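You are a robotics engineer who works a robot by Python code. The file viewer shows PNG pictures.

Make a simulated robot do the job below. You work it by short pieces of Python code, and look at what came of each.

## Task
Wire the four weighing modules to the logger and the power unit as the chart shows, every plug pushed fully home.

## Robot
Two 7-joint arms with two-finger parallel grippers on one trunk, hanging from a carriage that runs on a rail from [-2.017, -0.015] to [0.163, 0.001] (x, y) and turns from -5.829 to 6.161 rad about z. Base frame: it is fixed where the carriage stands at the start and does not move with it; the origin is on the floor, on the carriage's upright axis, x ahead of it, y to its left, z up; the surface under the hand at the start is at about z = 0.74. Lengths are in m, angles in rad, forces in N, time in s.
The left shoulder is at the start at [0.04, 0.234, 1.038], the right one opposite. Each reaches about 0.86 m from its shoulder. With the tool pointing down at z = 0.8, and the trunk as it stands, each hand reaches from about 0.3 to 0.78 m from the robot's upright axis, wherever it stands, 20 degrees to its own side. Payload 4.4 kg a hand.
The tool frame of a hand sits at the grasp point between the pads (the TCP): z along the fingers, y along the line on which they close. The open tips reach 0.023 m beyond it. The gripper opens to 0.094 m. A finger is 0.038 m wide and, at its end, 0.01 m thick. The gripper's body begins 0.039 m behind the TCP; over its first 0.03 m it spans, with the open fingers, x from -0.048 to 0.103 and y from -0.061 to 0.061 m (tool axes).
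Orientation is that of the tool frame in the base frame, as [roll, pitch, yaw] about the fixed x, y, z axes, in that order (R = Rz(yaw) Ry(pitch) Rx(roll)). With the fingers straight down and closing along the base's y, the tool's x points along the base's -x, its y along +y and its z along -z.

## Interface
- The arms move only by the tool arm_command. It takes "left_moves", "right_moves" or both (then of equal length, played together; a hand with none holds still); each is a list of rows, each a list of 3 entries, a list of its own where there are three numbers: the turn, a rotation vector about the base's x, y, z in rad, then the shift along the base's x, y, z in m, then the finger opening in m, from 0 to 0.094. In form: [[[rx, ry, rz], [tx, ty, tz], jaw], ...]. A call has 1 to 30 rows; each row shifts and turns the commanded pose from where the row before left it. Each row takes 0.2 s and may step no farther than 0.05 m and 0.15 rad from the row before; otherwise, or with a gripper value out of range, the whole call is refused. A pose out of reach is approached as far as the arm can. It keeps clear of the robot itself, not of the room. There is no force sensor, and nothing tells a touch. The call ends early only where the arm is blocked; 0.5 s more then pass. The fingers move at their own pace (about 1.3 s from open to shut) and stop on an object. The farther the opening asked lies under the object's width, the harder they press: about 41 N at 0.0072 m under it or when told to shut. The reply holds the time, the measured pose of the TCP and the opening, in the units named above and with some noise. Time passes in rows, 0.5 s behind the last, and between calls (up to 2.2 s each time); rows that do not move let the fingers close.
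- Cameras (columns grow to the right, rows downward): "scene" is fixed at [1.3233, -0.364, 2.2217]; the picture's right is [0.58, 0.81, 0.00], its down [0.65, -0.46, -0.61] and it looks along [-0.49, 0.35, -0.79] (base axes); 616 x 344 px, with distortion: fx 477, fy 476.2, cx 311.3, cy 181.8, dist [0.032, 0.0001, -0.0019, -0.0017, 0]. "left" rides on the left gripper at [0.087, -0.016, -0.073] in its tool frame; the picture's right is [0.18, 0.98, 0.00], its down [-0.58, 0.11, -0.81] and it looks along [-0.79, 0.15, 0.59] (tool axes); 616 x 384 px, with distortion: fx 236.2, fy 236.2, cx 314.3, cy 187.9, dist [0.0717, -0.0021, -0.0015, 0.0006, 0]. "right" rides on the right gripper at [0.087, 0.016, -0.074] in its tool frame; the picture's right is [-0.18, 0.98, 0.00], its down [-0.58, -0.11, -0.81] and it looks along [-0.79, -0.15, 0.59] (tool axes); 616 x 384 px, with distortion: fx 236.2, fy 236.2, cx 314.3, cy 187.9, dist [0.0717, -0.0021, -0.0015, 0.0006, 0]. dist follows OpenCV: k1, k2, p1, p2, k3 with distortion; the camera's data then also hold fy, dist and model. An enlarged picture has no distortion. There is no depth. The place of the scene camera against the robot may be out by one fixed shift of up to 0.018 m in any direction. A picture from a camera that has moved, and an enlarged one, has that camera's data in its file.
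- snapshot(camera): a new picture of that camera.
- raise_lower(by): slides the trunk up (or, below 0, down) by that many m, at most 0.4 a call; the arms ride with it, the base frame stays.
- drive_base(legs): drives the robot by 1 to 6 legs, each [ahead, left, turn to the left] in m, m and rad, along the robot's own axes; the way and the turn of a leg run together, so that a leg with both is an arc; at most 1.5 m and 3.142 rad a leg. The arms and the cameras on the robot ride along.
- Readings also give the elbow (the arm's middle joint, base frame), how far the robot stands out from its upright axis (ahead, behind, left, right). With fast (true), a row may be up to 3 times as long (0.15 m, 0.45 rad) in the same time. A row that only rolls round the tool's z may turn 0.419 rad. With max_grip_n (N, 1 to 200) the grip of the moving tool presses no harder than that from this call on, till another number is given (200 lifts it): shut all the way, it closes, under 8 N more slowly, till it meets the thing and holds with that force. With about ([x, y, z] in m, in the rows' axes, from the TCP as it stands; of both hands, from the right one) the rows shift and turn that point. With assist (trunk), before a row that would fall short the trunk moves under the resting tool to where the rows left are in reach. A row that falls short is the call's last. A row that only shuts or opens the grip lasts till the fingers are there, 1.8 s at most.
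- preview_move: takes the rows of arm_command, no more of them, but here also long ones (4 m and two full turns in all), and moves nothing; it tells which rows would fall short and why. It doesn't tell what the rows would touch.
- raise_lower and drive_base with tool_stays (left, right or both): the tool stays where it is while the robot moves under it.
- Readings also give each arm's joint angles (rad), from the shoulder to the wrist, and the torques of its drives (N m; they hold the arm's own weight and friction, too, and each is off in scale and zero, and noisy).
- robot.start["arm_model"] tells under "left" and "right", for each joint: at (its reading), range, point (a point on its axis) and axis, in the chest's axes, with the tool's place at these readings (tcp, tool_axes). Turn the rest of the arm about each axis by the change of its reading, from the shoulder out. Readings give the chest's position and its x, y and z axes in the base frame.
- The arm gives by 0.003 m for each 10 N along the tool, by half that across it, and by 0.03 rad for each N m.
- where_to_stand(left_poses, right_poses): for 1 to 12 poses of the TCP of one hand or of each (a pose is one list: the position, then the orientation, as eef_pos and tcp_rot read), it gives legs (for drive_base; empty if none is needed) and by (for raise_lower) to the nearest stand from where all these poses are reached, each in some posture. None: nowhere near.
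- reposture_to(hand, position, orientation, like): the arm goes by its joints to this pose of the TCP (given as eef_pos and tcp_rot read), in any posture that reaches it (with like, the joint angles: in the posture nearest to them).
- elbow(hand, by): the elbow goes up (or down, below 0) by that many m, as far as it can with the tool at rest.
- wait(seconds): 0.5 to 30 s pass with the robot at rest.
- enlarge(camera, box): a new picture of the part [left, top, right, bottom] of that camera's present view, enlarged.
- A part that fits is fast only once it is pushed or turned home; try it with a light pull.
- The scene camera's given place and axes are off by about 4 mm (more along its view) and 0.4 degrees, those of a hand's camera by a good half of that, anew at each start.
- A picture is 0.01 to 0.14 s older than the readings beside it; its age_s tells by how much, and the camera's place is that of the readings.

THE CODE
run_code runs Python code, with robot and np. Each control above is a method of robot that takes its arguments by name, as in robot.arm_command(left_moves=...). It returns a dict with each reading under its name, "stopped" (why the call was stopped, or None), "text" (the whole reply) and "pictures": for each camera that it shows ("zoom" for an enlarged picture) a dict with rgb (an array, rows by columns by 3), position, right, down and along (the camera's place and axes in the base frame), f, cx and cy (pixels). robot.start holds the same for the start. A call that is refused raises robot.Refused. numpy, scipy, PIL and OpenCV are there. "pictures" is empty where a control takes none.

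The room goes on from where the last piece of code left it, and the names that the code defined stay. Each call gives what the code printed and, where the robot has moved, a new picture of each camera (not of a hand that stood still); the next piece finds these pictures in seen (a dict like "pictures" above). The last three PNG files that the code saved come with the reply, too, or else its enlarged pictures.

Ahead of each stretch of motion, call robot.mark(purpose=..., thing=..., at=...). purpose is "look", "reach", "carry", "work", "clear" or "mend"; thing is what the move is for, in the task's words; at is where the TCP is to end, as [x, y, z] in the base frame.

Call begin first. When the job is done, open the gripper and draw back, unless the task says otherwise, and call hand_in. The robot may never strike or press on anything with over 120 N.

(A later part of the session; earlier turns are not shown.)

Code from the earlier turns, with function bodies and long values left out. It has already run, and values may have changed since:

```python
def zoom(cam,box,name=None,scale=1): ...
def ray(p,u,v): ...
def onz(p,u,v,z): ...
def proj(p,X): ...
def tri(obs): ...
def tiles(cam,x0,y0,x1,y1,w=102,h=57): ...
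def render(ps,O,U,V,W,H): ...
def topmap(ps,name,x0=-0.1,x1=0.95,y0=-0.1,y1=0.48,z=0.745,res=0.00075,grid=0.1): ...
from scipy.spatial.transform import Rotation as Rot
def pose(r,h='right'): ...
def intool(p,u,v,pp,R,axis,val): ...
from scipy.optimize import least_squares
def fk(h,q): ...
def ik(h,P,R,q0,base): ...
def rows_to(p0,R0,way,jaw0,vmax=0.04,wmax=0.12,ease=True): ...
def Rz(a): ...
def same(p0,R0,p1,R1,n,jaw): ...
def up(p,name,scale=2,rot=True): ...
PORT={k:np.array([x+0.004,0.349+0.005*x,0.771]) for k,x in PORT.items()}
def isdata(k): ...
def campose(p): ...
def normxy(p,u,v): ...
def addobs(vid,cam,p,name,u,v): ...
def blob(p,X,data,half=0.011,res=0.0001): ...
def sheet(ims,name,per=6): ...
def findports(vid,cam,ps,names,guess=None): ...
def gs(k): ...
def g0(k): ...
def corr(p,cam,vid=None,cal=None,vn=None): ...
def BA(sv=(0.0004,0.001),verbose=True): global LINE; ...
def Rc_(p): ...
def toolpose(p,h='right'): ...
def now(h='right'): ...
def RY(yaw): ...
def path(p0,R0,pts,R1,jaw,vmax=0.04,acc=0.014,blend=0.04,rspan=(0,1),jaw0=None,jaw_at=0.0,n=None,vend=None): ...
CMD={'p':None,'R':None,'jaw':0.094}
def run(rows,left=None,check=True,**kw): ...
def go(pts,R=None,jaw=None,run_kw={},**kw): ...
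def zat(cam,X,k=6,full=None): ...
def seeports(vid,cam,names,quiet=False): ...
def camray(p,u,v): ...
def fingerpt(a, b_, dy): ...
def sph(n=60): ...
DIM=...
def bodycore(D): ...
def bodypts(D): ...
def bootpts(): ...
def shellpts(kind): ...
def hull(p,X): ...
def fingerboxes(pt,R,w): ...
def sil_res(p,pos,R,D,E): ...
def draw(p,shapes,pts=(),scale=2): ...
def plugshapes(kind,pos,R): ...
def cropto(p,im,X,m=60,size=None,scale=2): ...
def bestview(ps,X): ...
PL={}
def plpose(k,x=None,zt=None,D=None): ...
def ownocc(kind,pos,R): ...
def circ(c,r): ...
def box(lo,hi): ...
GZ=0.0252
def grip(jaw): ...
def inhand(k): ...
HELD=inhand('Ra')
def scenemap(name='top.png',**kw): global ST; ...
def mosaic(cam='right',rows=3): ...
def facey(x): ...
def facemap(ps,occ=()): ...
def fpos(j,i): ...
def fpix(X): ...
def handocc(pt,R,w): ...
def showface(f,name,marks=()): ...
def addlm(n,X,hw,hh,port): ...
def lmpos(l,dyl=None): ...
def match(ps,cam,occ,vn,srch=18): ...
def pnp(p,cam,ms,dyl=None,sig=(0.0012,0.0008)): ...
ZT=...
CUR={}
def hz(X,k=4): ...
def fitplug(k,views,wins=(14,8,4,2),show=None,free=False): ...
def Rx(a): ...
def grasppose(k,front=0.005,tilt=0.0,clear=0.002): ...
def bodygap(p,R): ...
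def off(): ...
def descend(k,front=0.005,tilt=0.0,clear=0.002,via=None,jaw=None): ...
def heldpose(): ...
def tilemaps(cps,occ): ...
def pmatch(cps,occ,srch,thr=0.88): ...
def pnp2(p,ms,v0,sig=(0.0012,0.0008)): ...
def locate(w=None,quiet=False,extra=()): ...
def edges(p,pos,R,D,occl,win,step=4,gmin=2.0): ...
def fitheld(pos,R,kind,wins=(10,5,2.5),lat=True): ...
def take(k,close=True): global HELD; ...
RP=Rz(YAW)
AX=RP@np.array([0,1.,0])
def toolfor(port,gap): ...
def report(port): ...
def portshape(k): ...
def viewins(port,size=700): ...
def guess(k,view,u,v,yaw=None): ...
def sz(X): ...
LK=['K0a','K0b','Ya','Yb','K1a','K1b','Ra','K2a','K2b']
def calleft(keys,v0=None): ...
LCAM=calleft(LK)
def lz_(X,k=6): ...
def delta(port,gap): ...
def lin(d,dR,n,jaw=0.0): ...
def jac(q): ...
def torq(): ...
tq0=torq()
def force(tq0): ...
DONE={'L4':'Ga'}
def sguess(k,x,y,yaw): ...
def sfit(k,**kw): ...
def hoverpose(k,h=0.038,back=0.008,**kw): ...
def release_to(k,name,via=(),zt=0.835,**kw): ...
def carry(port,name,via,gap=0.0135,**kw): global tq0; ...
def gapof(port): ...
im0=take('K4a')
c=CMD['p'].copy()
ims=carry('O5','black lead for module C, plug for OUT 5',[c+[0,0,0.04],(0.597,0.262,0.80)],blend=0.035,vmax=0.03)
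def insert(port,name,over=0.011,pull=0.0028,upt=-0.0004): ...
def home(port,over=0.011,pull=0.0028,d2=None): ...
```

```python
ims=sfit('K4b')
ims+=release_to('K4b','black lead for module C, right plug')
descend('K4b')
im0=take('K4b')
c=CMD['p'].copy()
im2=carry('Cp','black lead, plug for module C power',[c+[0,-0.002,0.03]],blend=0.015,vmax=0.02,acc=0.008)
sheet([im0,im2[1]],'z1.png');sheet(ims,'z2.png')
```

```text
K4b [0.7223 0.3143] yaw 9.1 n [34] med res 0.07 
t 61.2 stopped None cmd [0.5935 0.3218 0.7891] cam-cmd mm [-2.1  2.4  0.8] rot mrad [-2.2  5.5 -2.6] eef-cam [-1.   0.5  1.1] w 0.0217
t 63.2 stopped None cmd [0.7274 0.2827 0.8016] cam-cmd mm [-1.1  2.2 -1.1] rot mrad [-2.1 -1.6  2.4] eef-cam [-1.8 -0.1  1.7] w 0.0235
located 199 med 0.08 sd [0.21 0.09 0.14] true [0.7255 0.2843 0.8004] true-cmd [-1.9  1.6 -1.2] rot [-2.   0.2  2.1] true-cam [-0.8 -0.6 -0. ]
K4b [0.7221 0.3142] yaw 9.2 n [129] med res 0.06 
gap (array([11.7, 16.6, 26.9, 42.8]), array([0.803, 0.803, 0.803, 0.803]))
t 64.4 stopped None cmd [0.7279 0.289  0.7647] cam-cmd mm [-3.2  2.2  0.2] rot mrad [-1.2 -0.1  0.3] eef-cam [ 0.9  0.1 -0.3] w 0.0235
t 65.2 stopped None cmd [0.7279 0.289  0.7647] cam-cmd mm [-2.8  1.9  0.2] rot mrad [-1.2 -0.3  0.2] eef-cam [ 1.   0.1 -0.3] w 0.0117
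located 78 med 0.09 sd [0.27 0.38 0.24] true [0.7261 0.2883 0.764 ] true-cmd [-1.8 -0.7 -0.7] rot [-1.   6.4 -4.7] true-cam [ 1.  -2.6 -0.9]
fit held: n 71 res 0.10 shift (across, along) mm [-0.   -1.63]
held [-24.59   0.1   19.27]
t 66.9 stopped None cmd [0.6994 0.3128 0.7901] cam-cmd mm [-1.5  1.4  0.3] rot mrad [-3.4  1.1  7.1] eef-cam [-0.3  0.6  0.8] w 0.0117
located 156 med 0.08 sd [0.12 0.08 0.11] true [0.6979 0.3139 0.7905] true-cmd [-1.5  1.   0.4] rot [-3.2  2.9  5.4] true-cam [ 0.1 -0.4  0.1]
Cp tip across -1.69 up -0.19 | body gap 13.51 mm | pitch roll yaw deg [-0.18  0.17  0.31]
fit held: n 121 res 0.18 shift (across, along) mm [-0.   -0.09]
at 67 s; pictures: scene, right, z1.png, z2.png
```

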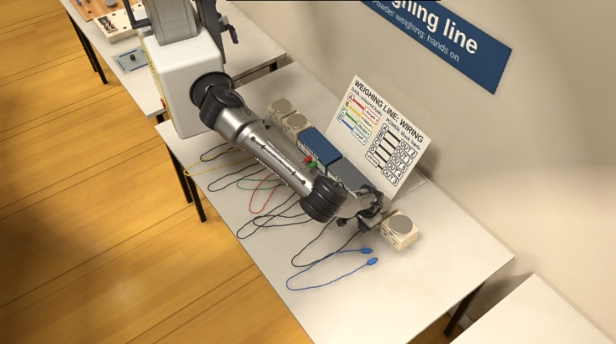

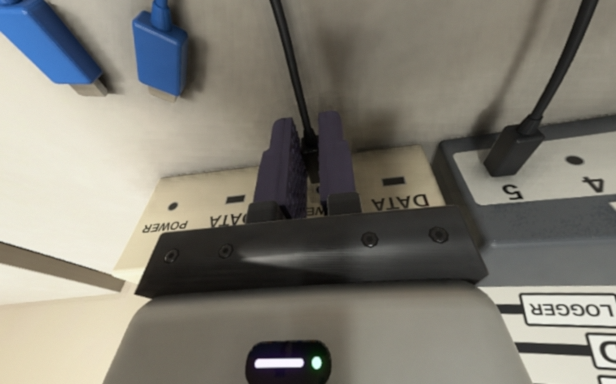

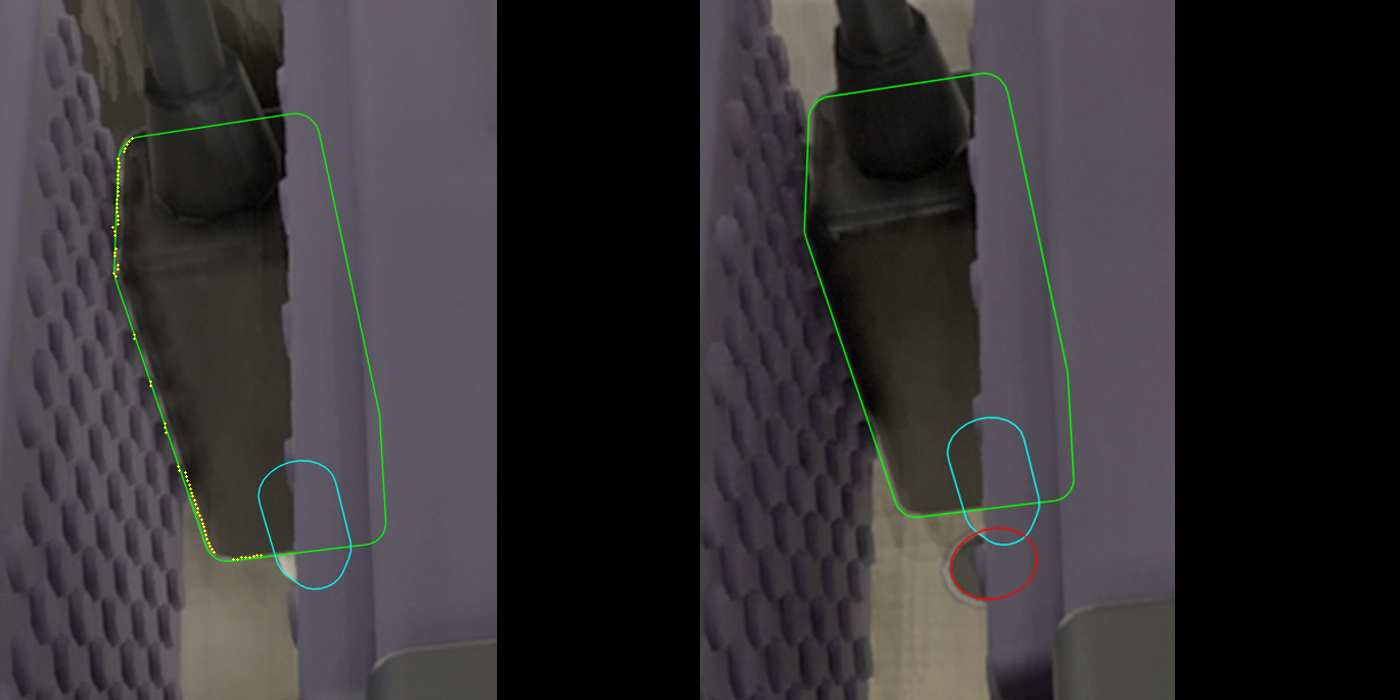

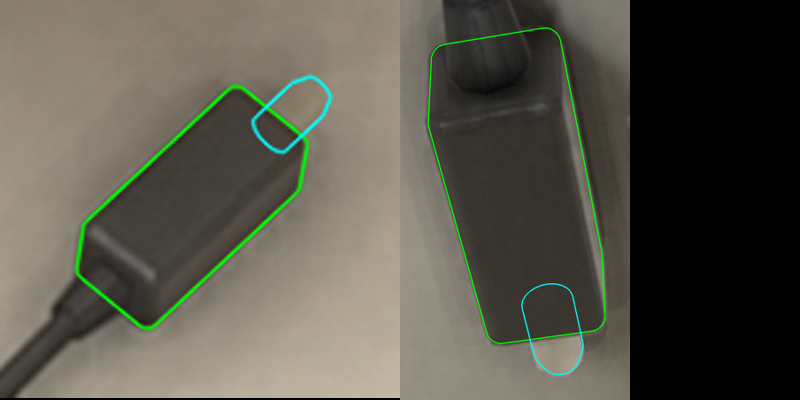

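```python
_locate=locate
def locate(w=None,quiet=False):
    ex=[]
    for k in DONE:
        hw=0.010 if isdata(k) else 0.0075
        ex.append(box(PORT[k]+[-hw,-0.031,-0.0075],PORT[k]+[hw,0,0.0075]));ex.append(box(PORT[k]+[-0.005,-0.045,-0.005],PORT[k]+[0.005,-0.03,0.005]))
    cam=robot.snapshot(camera='right')['pictures']['right']
    ex=[e for e in ex if ((e-cam['position'])@cam['along']).min()>0.03]
    return _locate(w,quiet,ex)
locate()
ok=insert('Cp','black plug into module C power')
sheet([CUR['im'],viewins('Cp')],'z1.png')
up(zat('left',PORT['Cp']-AX*0.015,6),'z2.png')
scenemap();
```

```text
located 153 med 0.07 sd [0.12 0.08 0.11] true [0.6979 0.3139 0.7905] true-cmd [-1.5  1.   0.4] rot [-3.1  3.   5.4] true-cam [ 0.1 -0.4  0.1]
Cp tip across -1.69 up -0.19 | body gap 13.51 mm | pitch roll yaw deg [-0.18  0.17  0.31]
t 68.0 stopped None cmd [0.701  0.3248 0.7899] cam-cmd mm [-1.4 -2.9  1.5] rot mrad [-0.2  3.3  7.7] eef-cam [-0.   1.   0.8] w 0.0117
Cp tip across 0.16 up 0.31 | body gap 5.53 mm | pitch roll yaw deg [-0.03  0.23  0.46]
force on plug N [  2.6   8.5 -11.6]
t 69.3 stopped None cmd [0.7009 0.3381 0.7899] cam-cmd mm [ -1.1 -11.1   0.6] rot mrad [-13.2   4.7   6.1] eef-cam [-0.9  2.8  1.9] w 0.0117
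Cp tip across 0.20 up 0.28 | body gap -0.06 mm | pitch roll yaw deg [-0.3   0.33  0.3 ]
force on plug N [  4.1  21.4 -10.8]
fit held: n 89 res 0.05 shift (across, along) mm [-0.    0.38]
t 70.2 stopped None cmd [0.701  0.3243 0.7899] cam-cmd mm [-2.1  2.9  1. ] rot mrad [4.8 4.3 4.1] eef-cam [0.  2.4 1.2] w 0.0117
Cp tip across 0.17 up 0.37 | body gap 0.01 mm | pitch roll yaw deg [0.27 0.28 0.24]
force on plug N [ 0.5 -1.7 -3.2]
HOLDS
at 70 s; pictures: scene, right, z1.png, z2.png, top.png
```

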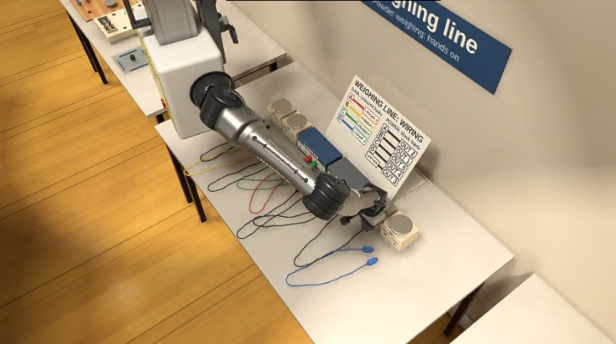

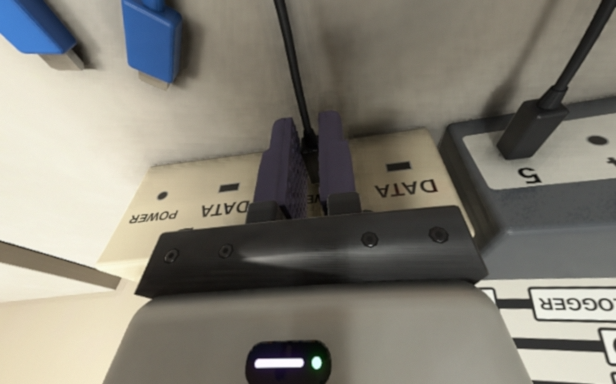

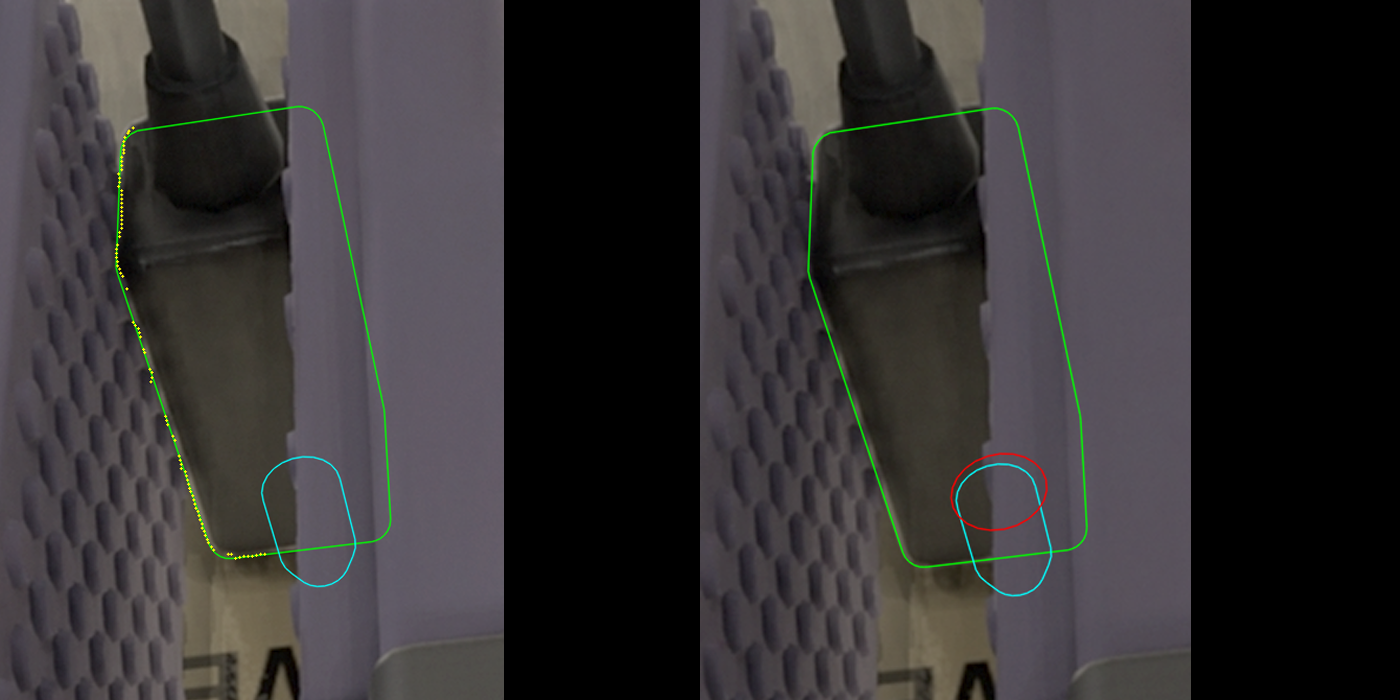

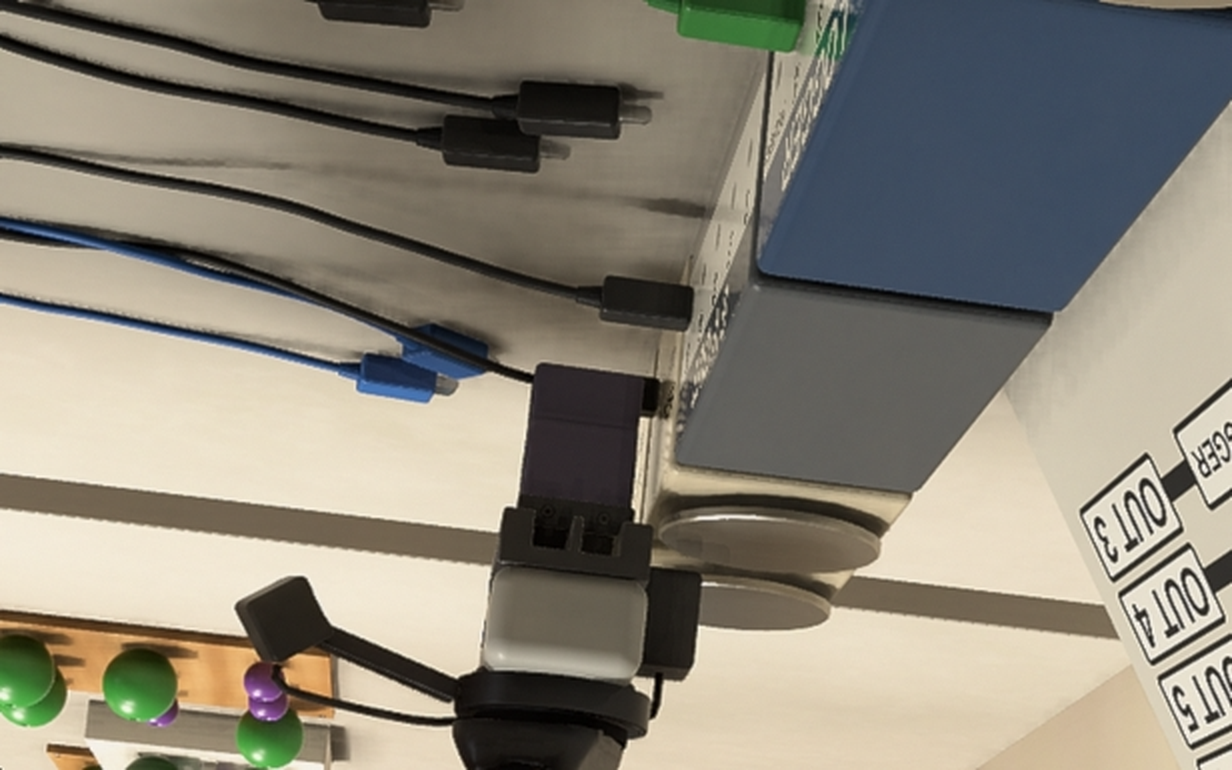

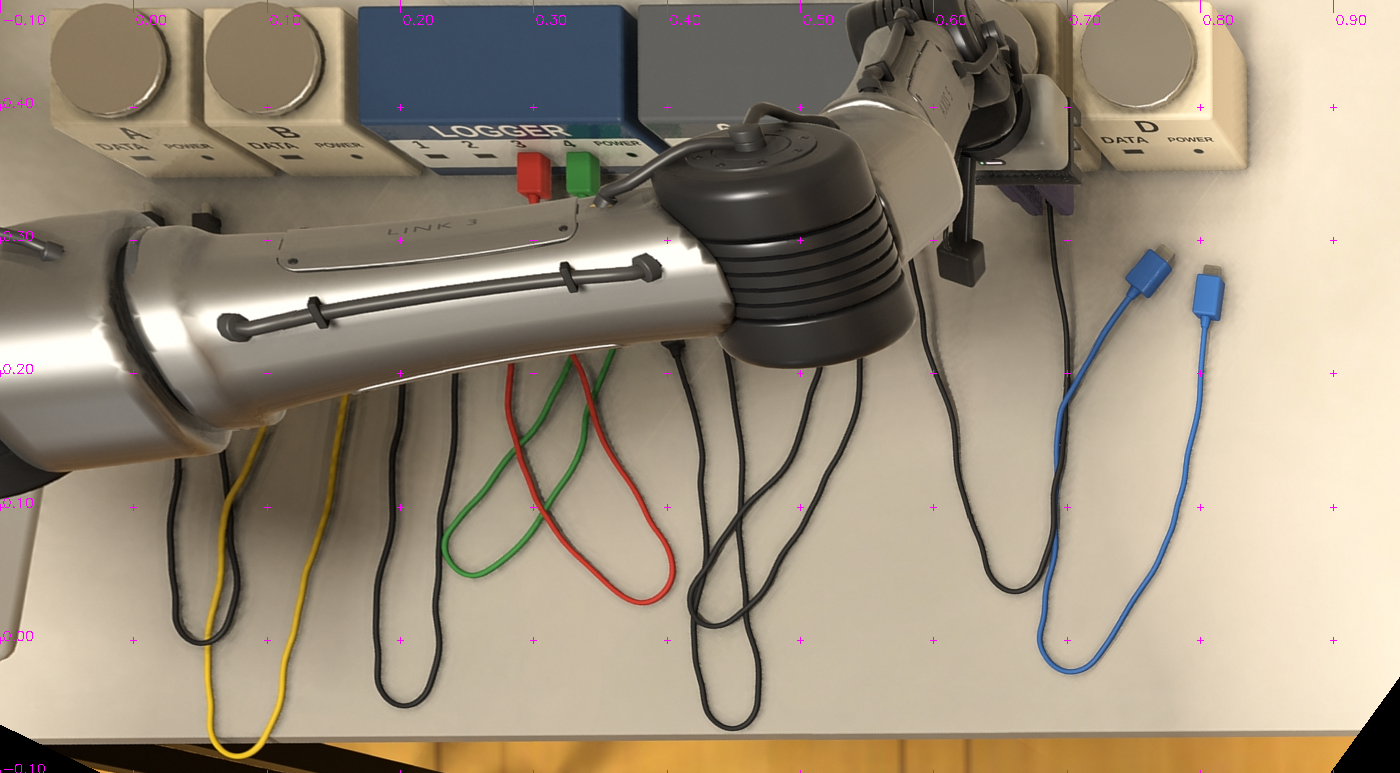

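```python
def seated(port,views,wins=(8,4,2)):
    kind='d' if isdata(port) else 'p';D=DIM[kind];x=np.array([0,0.5,0,0,0.])
    def po(x): return PORT[port]+RP@(x[:3]*1e-3),RP@Rot.from_rotvec([x[3],0,x[4]]).as_matrix()
    for win in wins:
        pos,R=po(x);EE=[edges(p,pos,R,D,oc+[bootpts()@R.T+pos],win if p['f']<2000 else max(2,win*0.6),2) for p,oc in views]
        s=least_squares(lambda x:np.r_[np.concatenate([sil_res(p,*po(x),D,E) for (p,_),E in zip(views,EE)])*1e3,x[0]*5,x[2]*5,x[3]*30,x[4]*30],x,loss='soft_l1',f_scale=0.15);x=s.x
    print(port,'seated: gap %.2f mm'%-x[1],'across %.2f up %.2f'%(x[0],x[2]),'n',[len(E) for E in EE],'res %.2f'%np.median(np.abs(s.fun)))
    sh=plugshapes(kind,*po(x))[:1]
    return [cropto(p,draw(p,sh),sh[0][0],30,300) for p,_ in views]
ims=[]
sguess('K3b',0.537,0.281,8);sguess('K3a',0.501,0.302,12)
ims+=release_to('K3b','black lead for module D, right plug')
ims+=fitplug('K3a',[(hz(plpose('K3a')[0]-[0,.012,0]),CUR['occ'])])
im2=seated('O5',[(hz(PORT['O5']-AX*0.015),CUR['occ'])])+seated('Cp',[(hz(PORT['Cp']-AX*0.015),CUR['occ'])])+seated('L4',[(hz(PORT['L4']-AX*0.015),CUR['occ'])])
im2+=seated('Cp',[(sz(PORT['Cp']-AX*0.015),[])])+seated('O5',[(sz(PORT['O5']-AX*0.015),[])])
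sheet(ims,'z1.png');sheet(im2,'z2.png')
```

```text
t 71.0 stopped None cmd [0.701  0.3243 0.7899] cam-cmd mm [-0.4 -0.1 -1.2] rot mrad [-1.6  1.1  2. ] eef-cam [-1.2  2.   1.8] w 0.0214
t 73.1 stopped None cmd [0.5394 0.2639 0.8016] cam-cmd mm [-1.   0.8 -0.1] rot mrad [-1.7  3.4  2.2] eef-cam [-0.1  1.3 -0.3] w 0.0238
located 296 med 0.07 sd [0.14 0.09 0.19] true [0.5386 0.2649 0.8004] true-cmd [-0.8  1.  -1.2] rot [-1.   1.7  2.9] true-cam [ 0.2  0.2 -1.1]
K3b [0.5368 0.2951] yaw 7.1 n [129] med res 0.05 
K3a [0.5    0.3164] yaw 11.6 n [55] med res 0.03 
O5 seated: gap -0.50 mm across 0.00 up 0.00 n [0] res 0.00
Cp seated: gap 0.11 mm across 0.02 up 0.18 n [188] res 0.04
L4 seated: gap 0.13 mm across -0.02 up 0.31 n [235] res 0.05
Cp seated: gap -0.14 mm across 0.00 up -0.00 n [61] res 0.01
O5 seated: gap -0.02 mm across 0.01 up -0.00 n [59] res 0.14
at 73 s; pictures: scene, right, z1.png, z2.png
```

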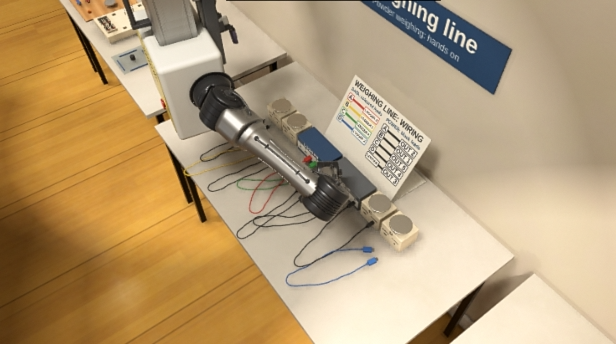

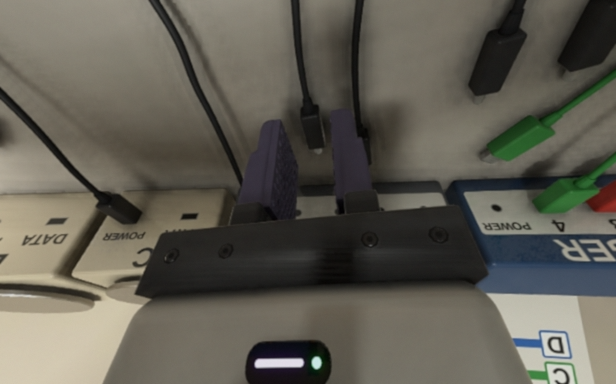

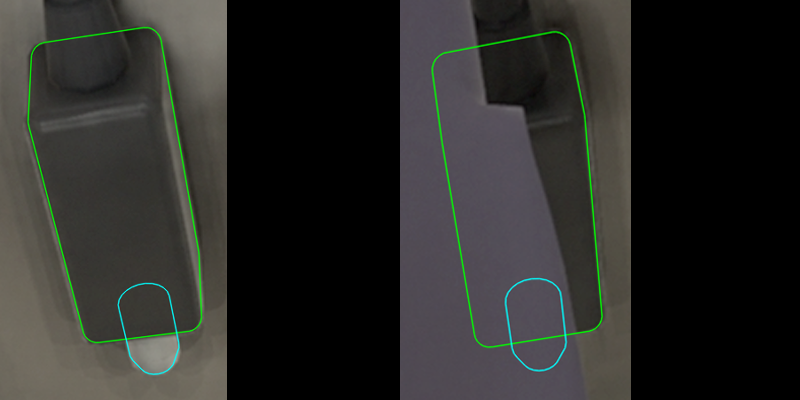

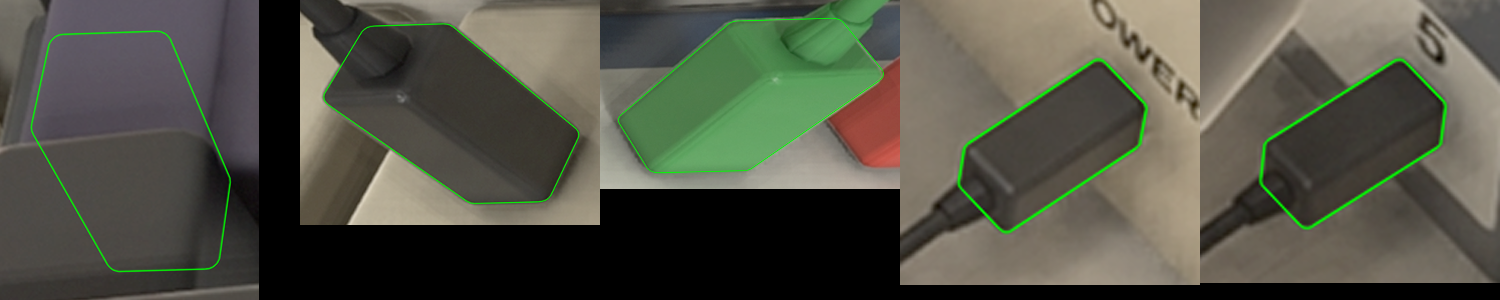

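```python
descend('K3b',jaw=0.022)
im0=take('K3b')
c=CMD['p'].copy();T2=np.array([0.868,0.258,ZT+GZ+0.0008])
robot.mark(purpose='carry',thing='black lead for module D, right plug: beside its port, which a loose blue plug still blocks',at=T2.tolist())
go([c+[0,-0.003,0.085],(0.70,0.245,0.895),(0.868,0.255,0.85),T2+[0,0,0.012]],RY(np.radians(-20)),vmax=0.035,blend=0.07,vend=0.008,rspan=(0.15,0.9))
locate()
scenemap();
```

```text
gap (array([30. , 33.7, 46.7, 58.8]), array([0.803, 0.803, 0.803, 0.803]))
t 74.4 stopped None cmd [0.5407 0.2703 0.7647] cam-cmd mm [-1.1  0.5 -0.1] rot mrad [-4.1  1.2  5.6] eef-cam [-0.2  0.8  0.6] w 0.0224
t 75.4 stopped None cmd [0.5407 0.2703 0.7647] cam-cmd mm [-1.   0.5 -0.1] rot mrad [-4.1  1.1  5.8] eef-cam [-0.2  0.8  0.6] w 0.0117
located 143 med 0.05 sd [0.19 0.06 0.14] true [0.5398 0.2708 0.7649] true-cmd [-0.9  0.6  0.2] rot [-4.2  2.   5.9] true-cam [0.2 0.1 0.3]
fit held: n 119 res 0.06 shift (across, along) mm [-0.    0.54]
held [-25.07   0.1   20.12]
t 79.2 stopped None cmd [0.868  0.258  0.7766] cam-cmd mm [-1.6  1.1  0.5] rot mrad [ 0.1  3.6 -0.3] eef-cam [0.  1.2 0.3] w 0.0114
located 82 med 0.02 sd [0.16 0.29 0.18] true [0.8671 0.2575 0.7763] true-cmd [-0.9 -0.5 -0.2] rot [ 0.   3.2 -0.3] true-cam [ 0.7 -1.5 -0.7]
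at 79 s; pictures: scene, right, top.png
```

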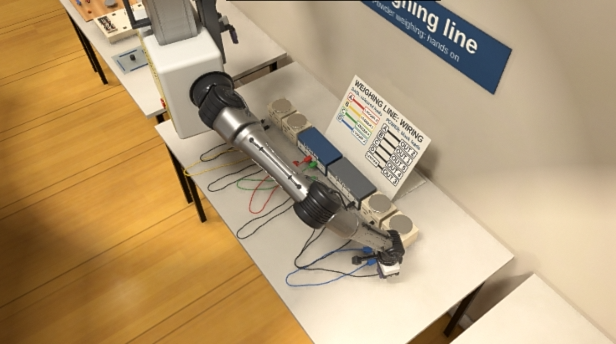

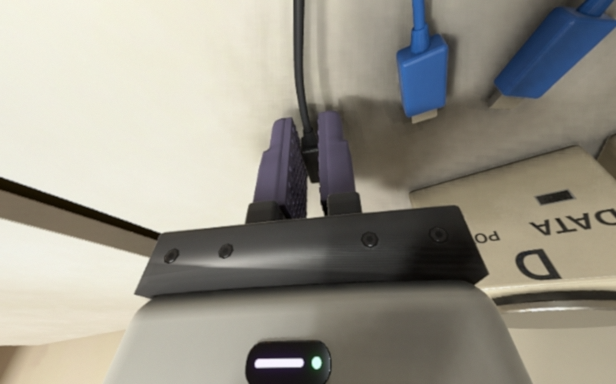

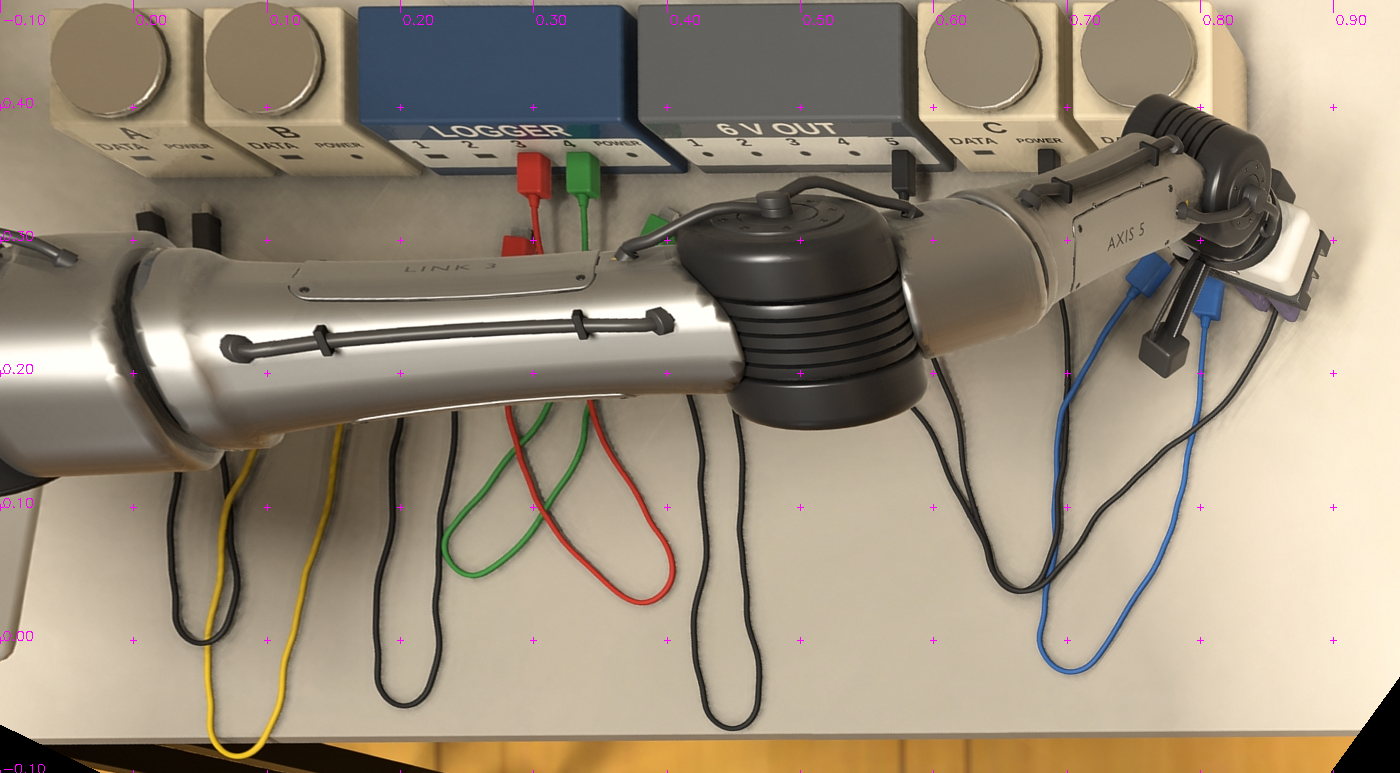

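```python
go([CMD['p']+[0,0,0.7653-CUR['p'][2]]],vmax=0.01,acc=0.008,vend=0.005)
def leftcam():
    global LCAM
    LCAM=calleft([k for k in LK if k in LOOSE])
LOOSE=set(PL)-{'Ga','Rb','K4a','K4b','K3b'}
LK=['K0a','K0b','Ya','Yb','K1a','K1b','K2a','K2b']
leftcam()
v=lz_(np.array([0.5,0.26,0.745]),6);up(v,'z1.png')
```

```text
t 80.1 stopped None cmd [0.868  0.258  0.7655] cam-cmd mm [-1.8  2.4 -1. ] rot mrad [-0.9  5.4  0.8] eef-cam [2.  0.1 2.5] w 0.0114
left vn [-2.8 -2.2  2.8  2.9  2.8  0.6] med 0.07 {'K0a': 54, 'K0b': 93, 'Ya': 85, 'Yb': 76, 'K1a': 67, 'K1b': 60, 'K2a': 41, 'K2b': 42}
at 80 s; pictures: scene, right, z1.png
```

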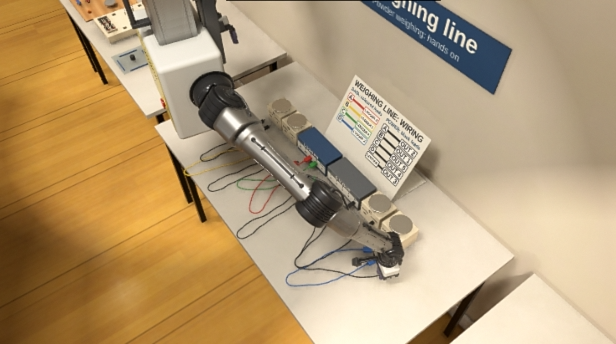

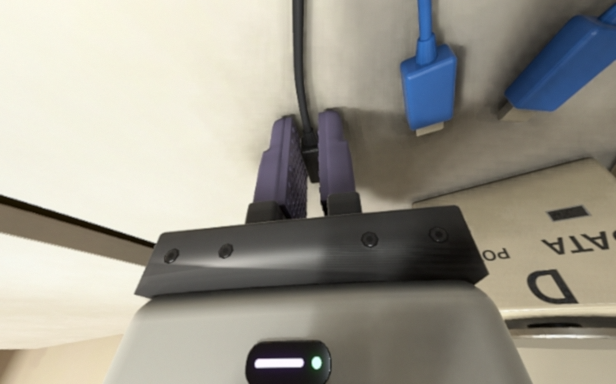

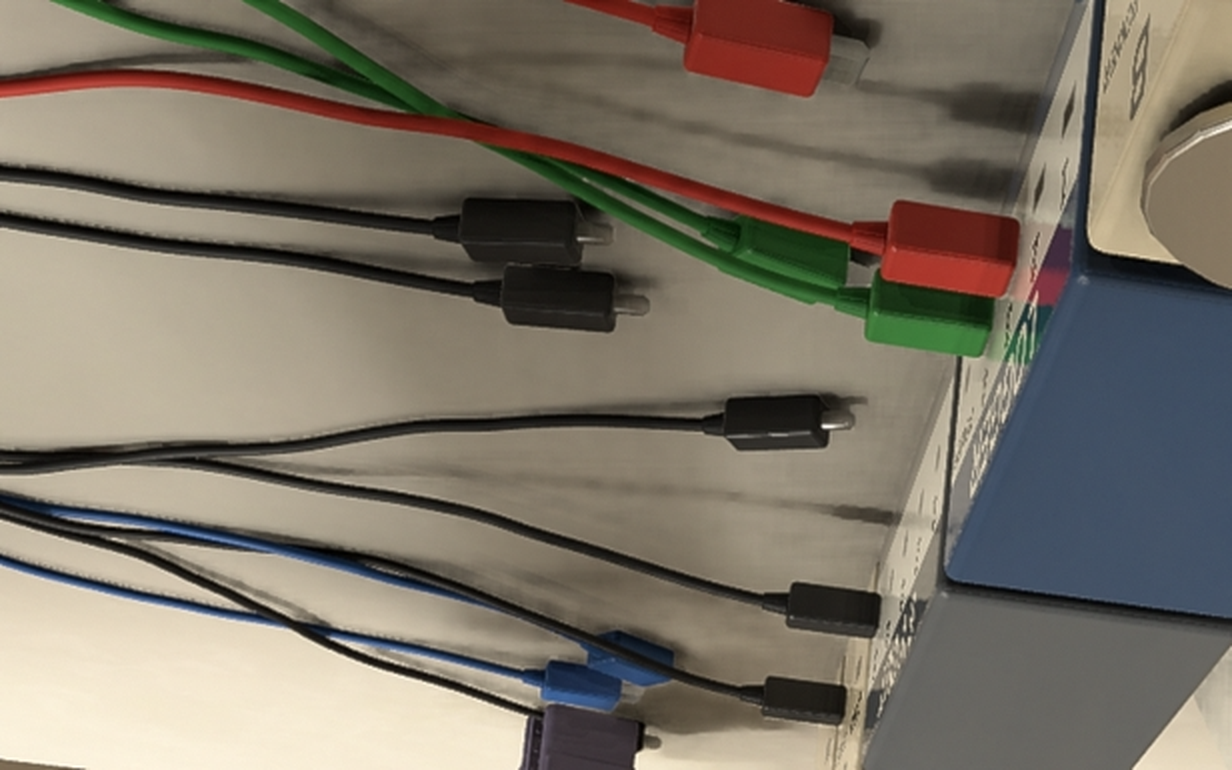

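```python
PL['K3b']['x']=np.array([0.8755,0.281,np.radians(-20)]);LOOSE.add('K3b')
guess('K3a',v,775/2,433/2,22)
ims=fitplug('K3a',[(v,[])],wins=(10,6,3))
print(bodygap(*grasppose('K3a')))
ims+=release_to('K3a','black lead for module D, left plug')
print(bodygap(*grasppose('K3a')))
sheet(ims,'z1.png')
```

```text
K3a [0.5008 0.3218] yaw 23.0 n [37] med res 0.07 
(array([ 0.5, 12.7,  6. , 46. ]), array([0.803, 0.803, 0.803, 0.803]))
t 80.9 stopped None cmd [0.868  0.258  0.7655] cam-cmd mm [-1.6  2.1 -0.9] rot mrad [-1.   5.1  1. ] eef-cam [1.9 0.2 2.5] w 0.0219
t 84.2 stopped None cmd [0.5133 0.2923 0.8016] cam-cmd mm [-1.3  2.3  0.4] rot mrad [-2.4 -2.1  0.5] eef-cam [ 0.2 -0.1  0.9] w 0.0241
located 369 med 0.06 sd [0.09 0.06 0.11] true [0.5115 0.2949 0.802 ] true-cmd [-1.8  2.6  0.4] rot [-2.4 -3.1  0.6] true-cam [-0.5  0.3  0.1]
K3a [0.4997 0.3212] yaw 26.0 n [113] med res 0.06 
(array([ 0.8, 14.6,  4.1, 49.1]), array([0.803, 0.803, 0.803, 0.803]))
at 84 s; pictures: scene, right, z1.png
```

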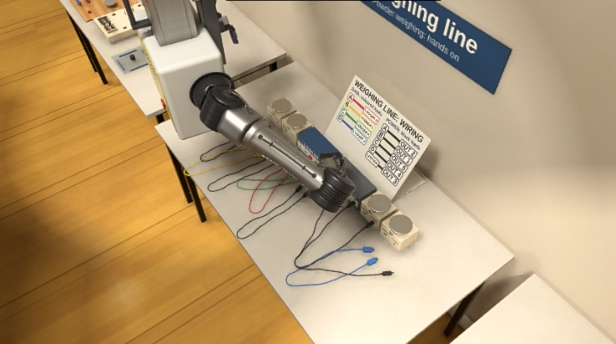

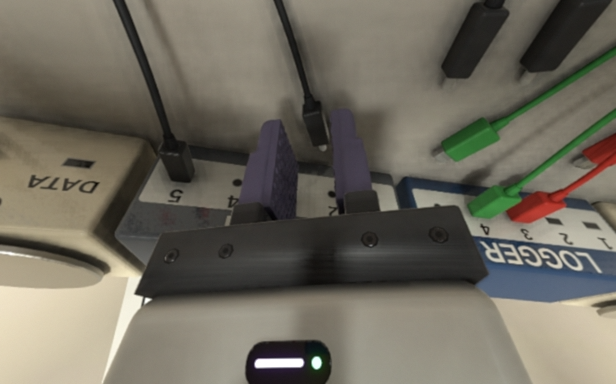

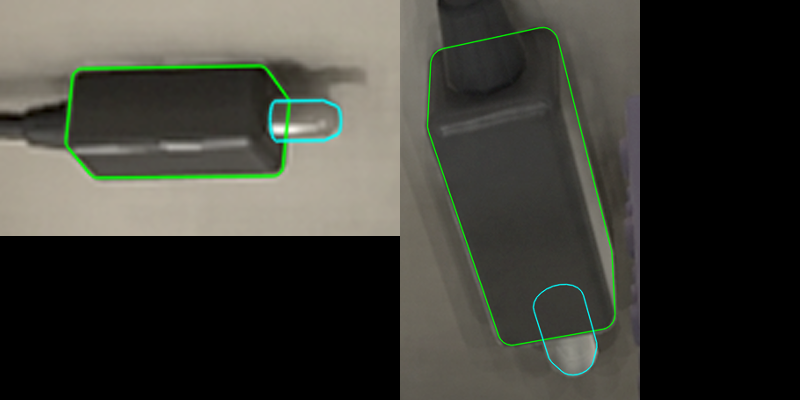

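```python
descend('K3a',front=0.0095)
im0=take('K3a');LOOSE.discard('K3a')
c=CMD['p'].copy()
im2=carry('O4','black lead for module D, plug for OUT 4',[c+[0.003,-0.008,0.033]],blend=0.02,vmax=0.02,acc=0.008)
sheet([im0,im2[1]],'z1.png')
```

```text
gap (array([ 4.8, 18.6,  8.1, 53.2]), array([0.803, 0.803, 0.803, 0.803]))
t 85.5 stopped None cmd [0.514  0.2931 0.7631] cam-cmd mm [-2.  -0.4 -0.6] rot mrad [-1.8 -0.8 -1.6] eef-cam [-0.2  1.8  2. ] w 0.0241
t 86.5 stopped None cmd [0.514  0.2931 0.7631] cam-cmd mm [-2.1  0.1 -0.4] rot mrad [-1.3 -0.6 -1.5] eef-cam [-0.2  1.8  1.9] w 0.0116
located 85 med 0.05 sd [0.25 0.14 0.17] true [0.5112 0.2941 0.7627] true-cmd [-2.8  1.  -0.4] rot [-1.2 -2.8 -1.6] true-cam [-0.7  0.9  0. ]
fit held: n 97 res 0.16 shift (across, along) mm [-0.    0.62]
held [-30.09   0.1   17.96]
t 88.7 stopped None cmd [0.5563 0.3064 0.7889] cam-cmd mm [0.5 2.6 0. ] rot mrad [1.  1.9 5.7] eef-cam [-1.6  0.3  1.7] w 0.0116
located 275 med 0.06 sd [0.09 0.07 0.11] true [0.5559 0.3077 0.789 ] true-cmd [-0.4  1.3  0.1] rot [0.9 3.  5.9] true-cam [-0.9 -1.3  0.1]
O4 tip across -0.69 up -0.32 | body gap 13.19 mm | pitch roll yaw deg [0.05 0.17 0.34]
fit held: n 104 res 0.19 shift (across, along) mm [-0.    0.07]
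at 89 s; pictures: scene, right, z1.png
```

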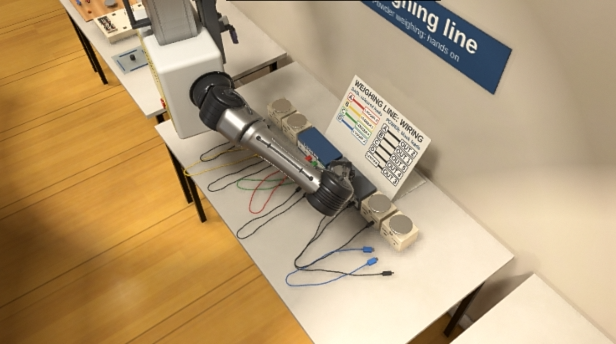

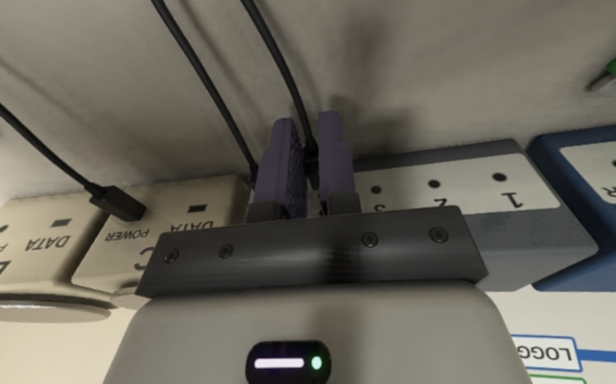

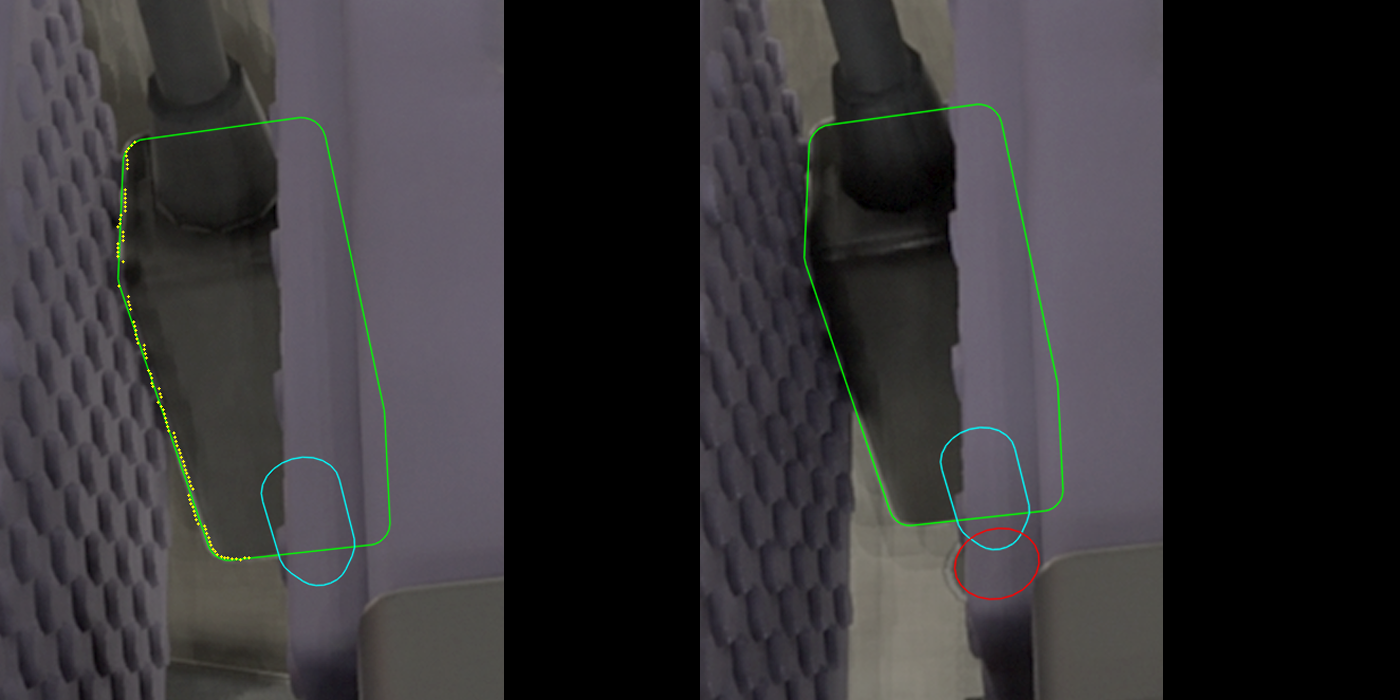

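```python
ok=insert('O4','black plug into OUT 4')
if ok:
    ims=release_to('K2b','black lead for the logger, right plug')
    sheet(ims,'z1.png');scenemap()
```

```text
O4 tip across -0.69 up -0.32 | body gap 13.19 mm | pitch roll yaw deg [0.05 0.17 0.34]
t 89.8 stopped None cmd [0.5569 0.3181 0.7888] cam-cmd mm [-0.5 -2.4  0.9] rot mrad [0.3 1.4 3.5] eef-cam [0.2 0.6 0.5] w 0.0116
O4 tip across 0.29 up 0.04 | body gap 5.43 mm | pitch roll yaw deg [0.02 0.13 0.23]
force on plug N [-1.5  6.9 -6.2]
t 90.9 stopped None cmd [0.5568 0.3314 0.7888] cam-cmd mm [ 0.5 -9.9  1.1] rot mrad [-15.5   0.9   4.3] eef-cam [-0.9  0.7  1.2] w 0.0116
O4 tip across 0.29 up -0.01 | body gap -0.48 mm | pitch roll yaw deg [-0.42  0.16  0.33]
force on plug N [-0.2 20.5 -9.9]
fit held: n 101 res 0.18 shift (across, along) mm [-0.    0.09]
t 91.8 stopped None cmd [0.5569 0.3176 0.7888] cam-cmd mm [-1.4  4.2  1. ] rot mrad [ 3.3 -0.2  2.3] eef-cam [0.7 0.2 1. ] w 0.0116
O4 tip across 0.28 up 0.09 | body gap -0.47 mm | pitch roll yaw deg [0.18 0.05 0.16]
force on plug N [-2.6 -4.5  1.2]
HOLDS
t 92.7 stopped None cmd [0.5569 0.3176 0.7888] cam-cmd mm [-1.2  0.3  0.4] rot mrad [ 1.2 -1.5  2.8] eef-cam [-0.9  1.7  1.7] w 0.0215
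t 94.9 stopped None cmd [0.4455 0.2273 0.8016] cam-cmd mm [-1.  -0.7  0.3] rot mrad [-5.1  0.9  0.2] eef-cam [-1.2  1.   1.1] w 0.0244
located 252 med 0.05 sd [0.2  0.09 0.21] true [0.4431 0.2275 0.8012] true-cmd [-2.4  0.2 -0.4] rot [-5.6 -0.2  1.1] true-cam [-1.4  0.9 -0.7]
K2b [0.4384 0.2583] yaw 10.0 n [127] med res 0.06
at 95 s; pictures: scene, right, z1.png, top.png
```

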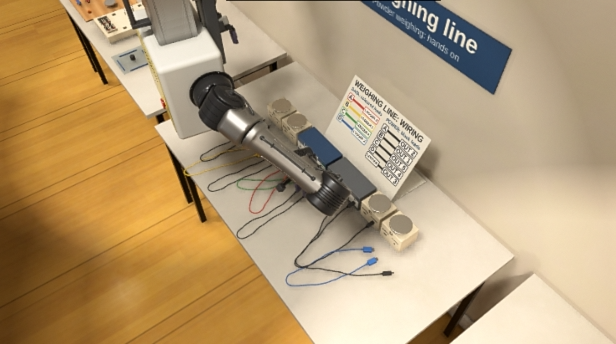

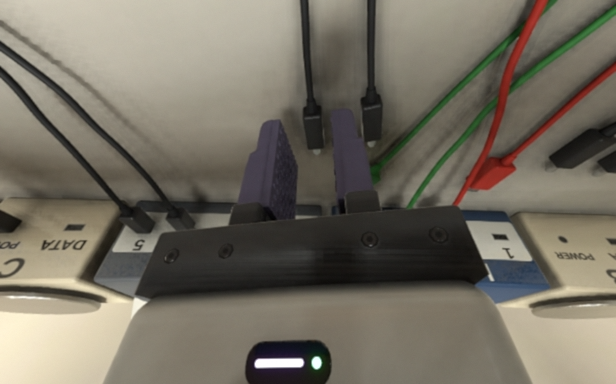

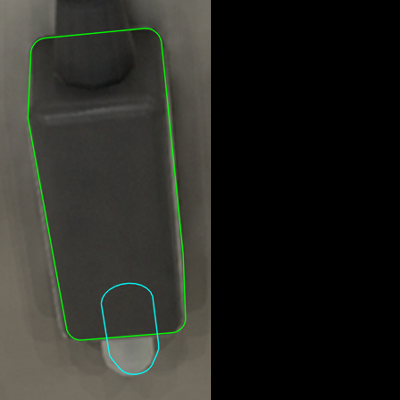

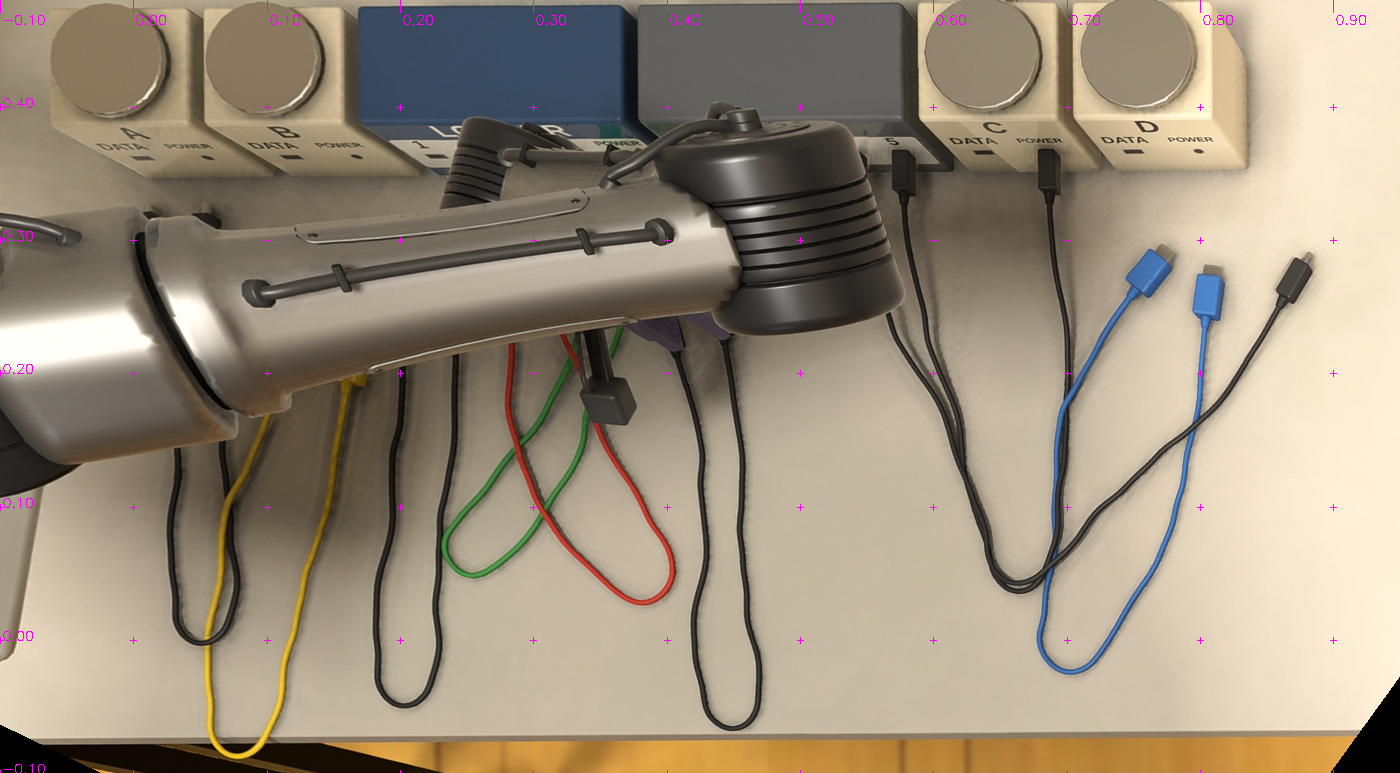

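```python
descend('K2b')
im0=take('K2b');LOOSE.discard('K2b')
c=CMD['p'].copy()
im2=carry('O3','black lead for the logger, plug for OUT 3',[c+[0,0.003,0.035],(0.518,0.262,0.797)],blend=0.03,vmax=0.03)
sheet([im0,im2[1]],'z1.png')
```

```text
gap (array([65.5, 70.8, 80.2, 97.6]), array([0.803, 0.803, 0.803, 0.803]))
t 96.3 stopped None cmd [0.445  0.2345 0.7639] cam-cmd mm [-1.4  1.2  0.5] rot mrad [-6.9  1.  -0.4] eef-cam [1.8 1.3 1.3] w 0.0244
t 97.0 stopped None cmd [0.445  0.2345 0.7639] cam-cmd mm [-1.5  1.1  0.5] rot mrad [-7.   1.1 -0.4] eef-cam [1.8 1.3 1.2] w 0.0119
located 112 med 0.04 sd [0.33 0.07 0.18] true [0.4441 0.2358 0.764 ] true-cmd [-1.   1.3  0.1] rot [-7.2  0.1 -0.3] true-cam [ 0.6  0.1 -0.4]
fit held: n 112 res 0.17 shift (across, along) mm [-0.    0.14]
held [-23.47   0.1   19.13]
t 99.3 stopped None cmd [0.5203 0.3129 0.7901] cam-cmd mm [0.4 0.7 1.2] rot mrad [1.4 3.1 4.3] eef-cam [0.1 1.7 1. ] w 0.0116
located 281 med 0.07 sd [0.07 0.07 0.1 ] true [0.5202 0.3139 0.791 ] true-cmd [-0.1  1.   0.9] rot [1.2 3.1 4.5] true-cam [-0.6  0.2 -0.3]
O3 tip across -0.35 up 0.44 | body gap 13.51 mm | pitch roll yaw deg [0.07 0.17 0.26]
fit held: n 115 res 0.17 shift (across, along) mm [-0.   0.1]
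at 99 s; pictures: scene, right, z1.png
```

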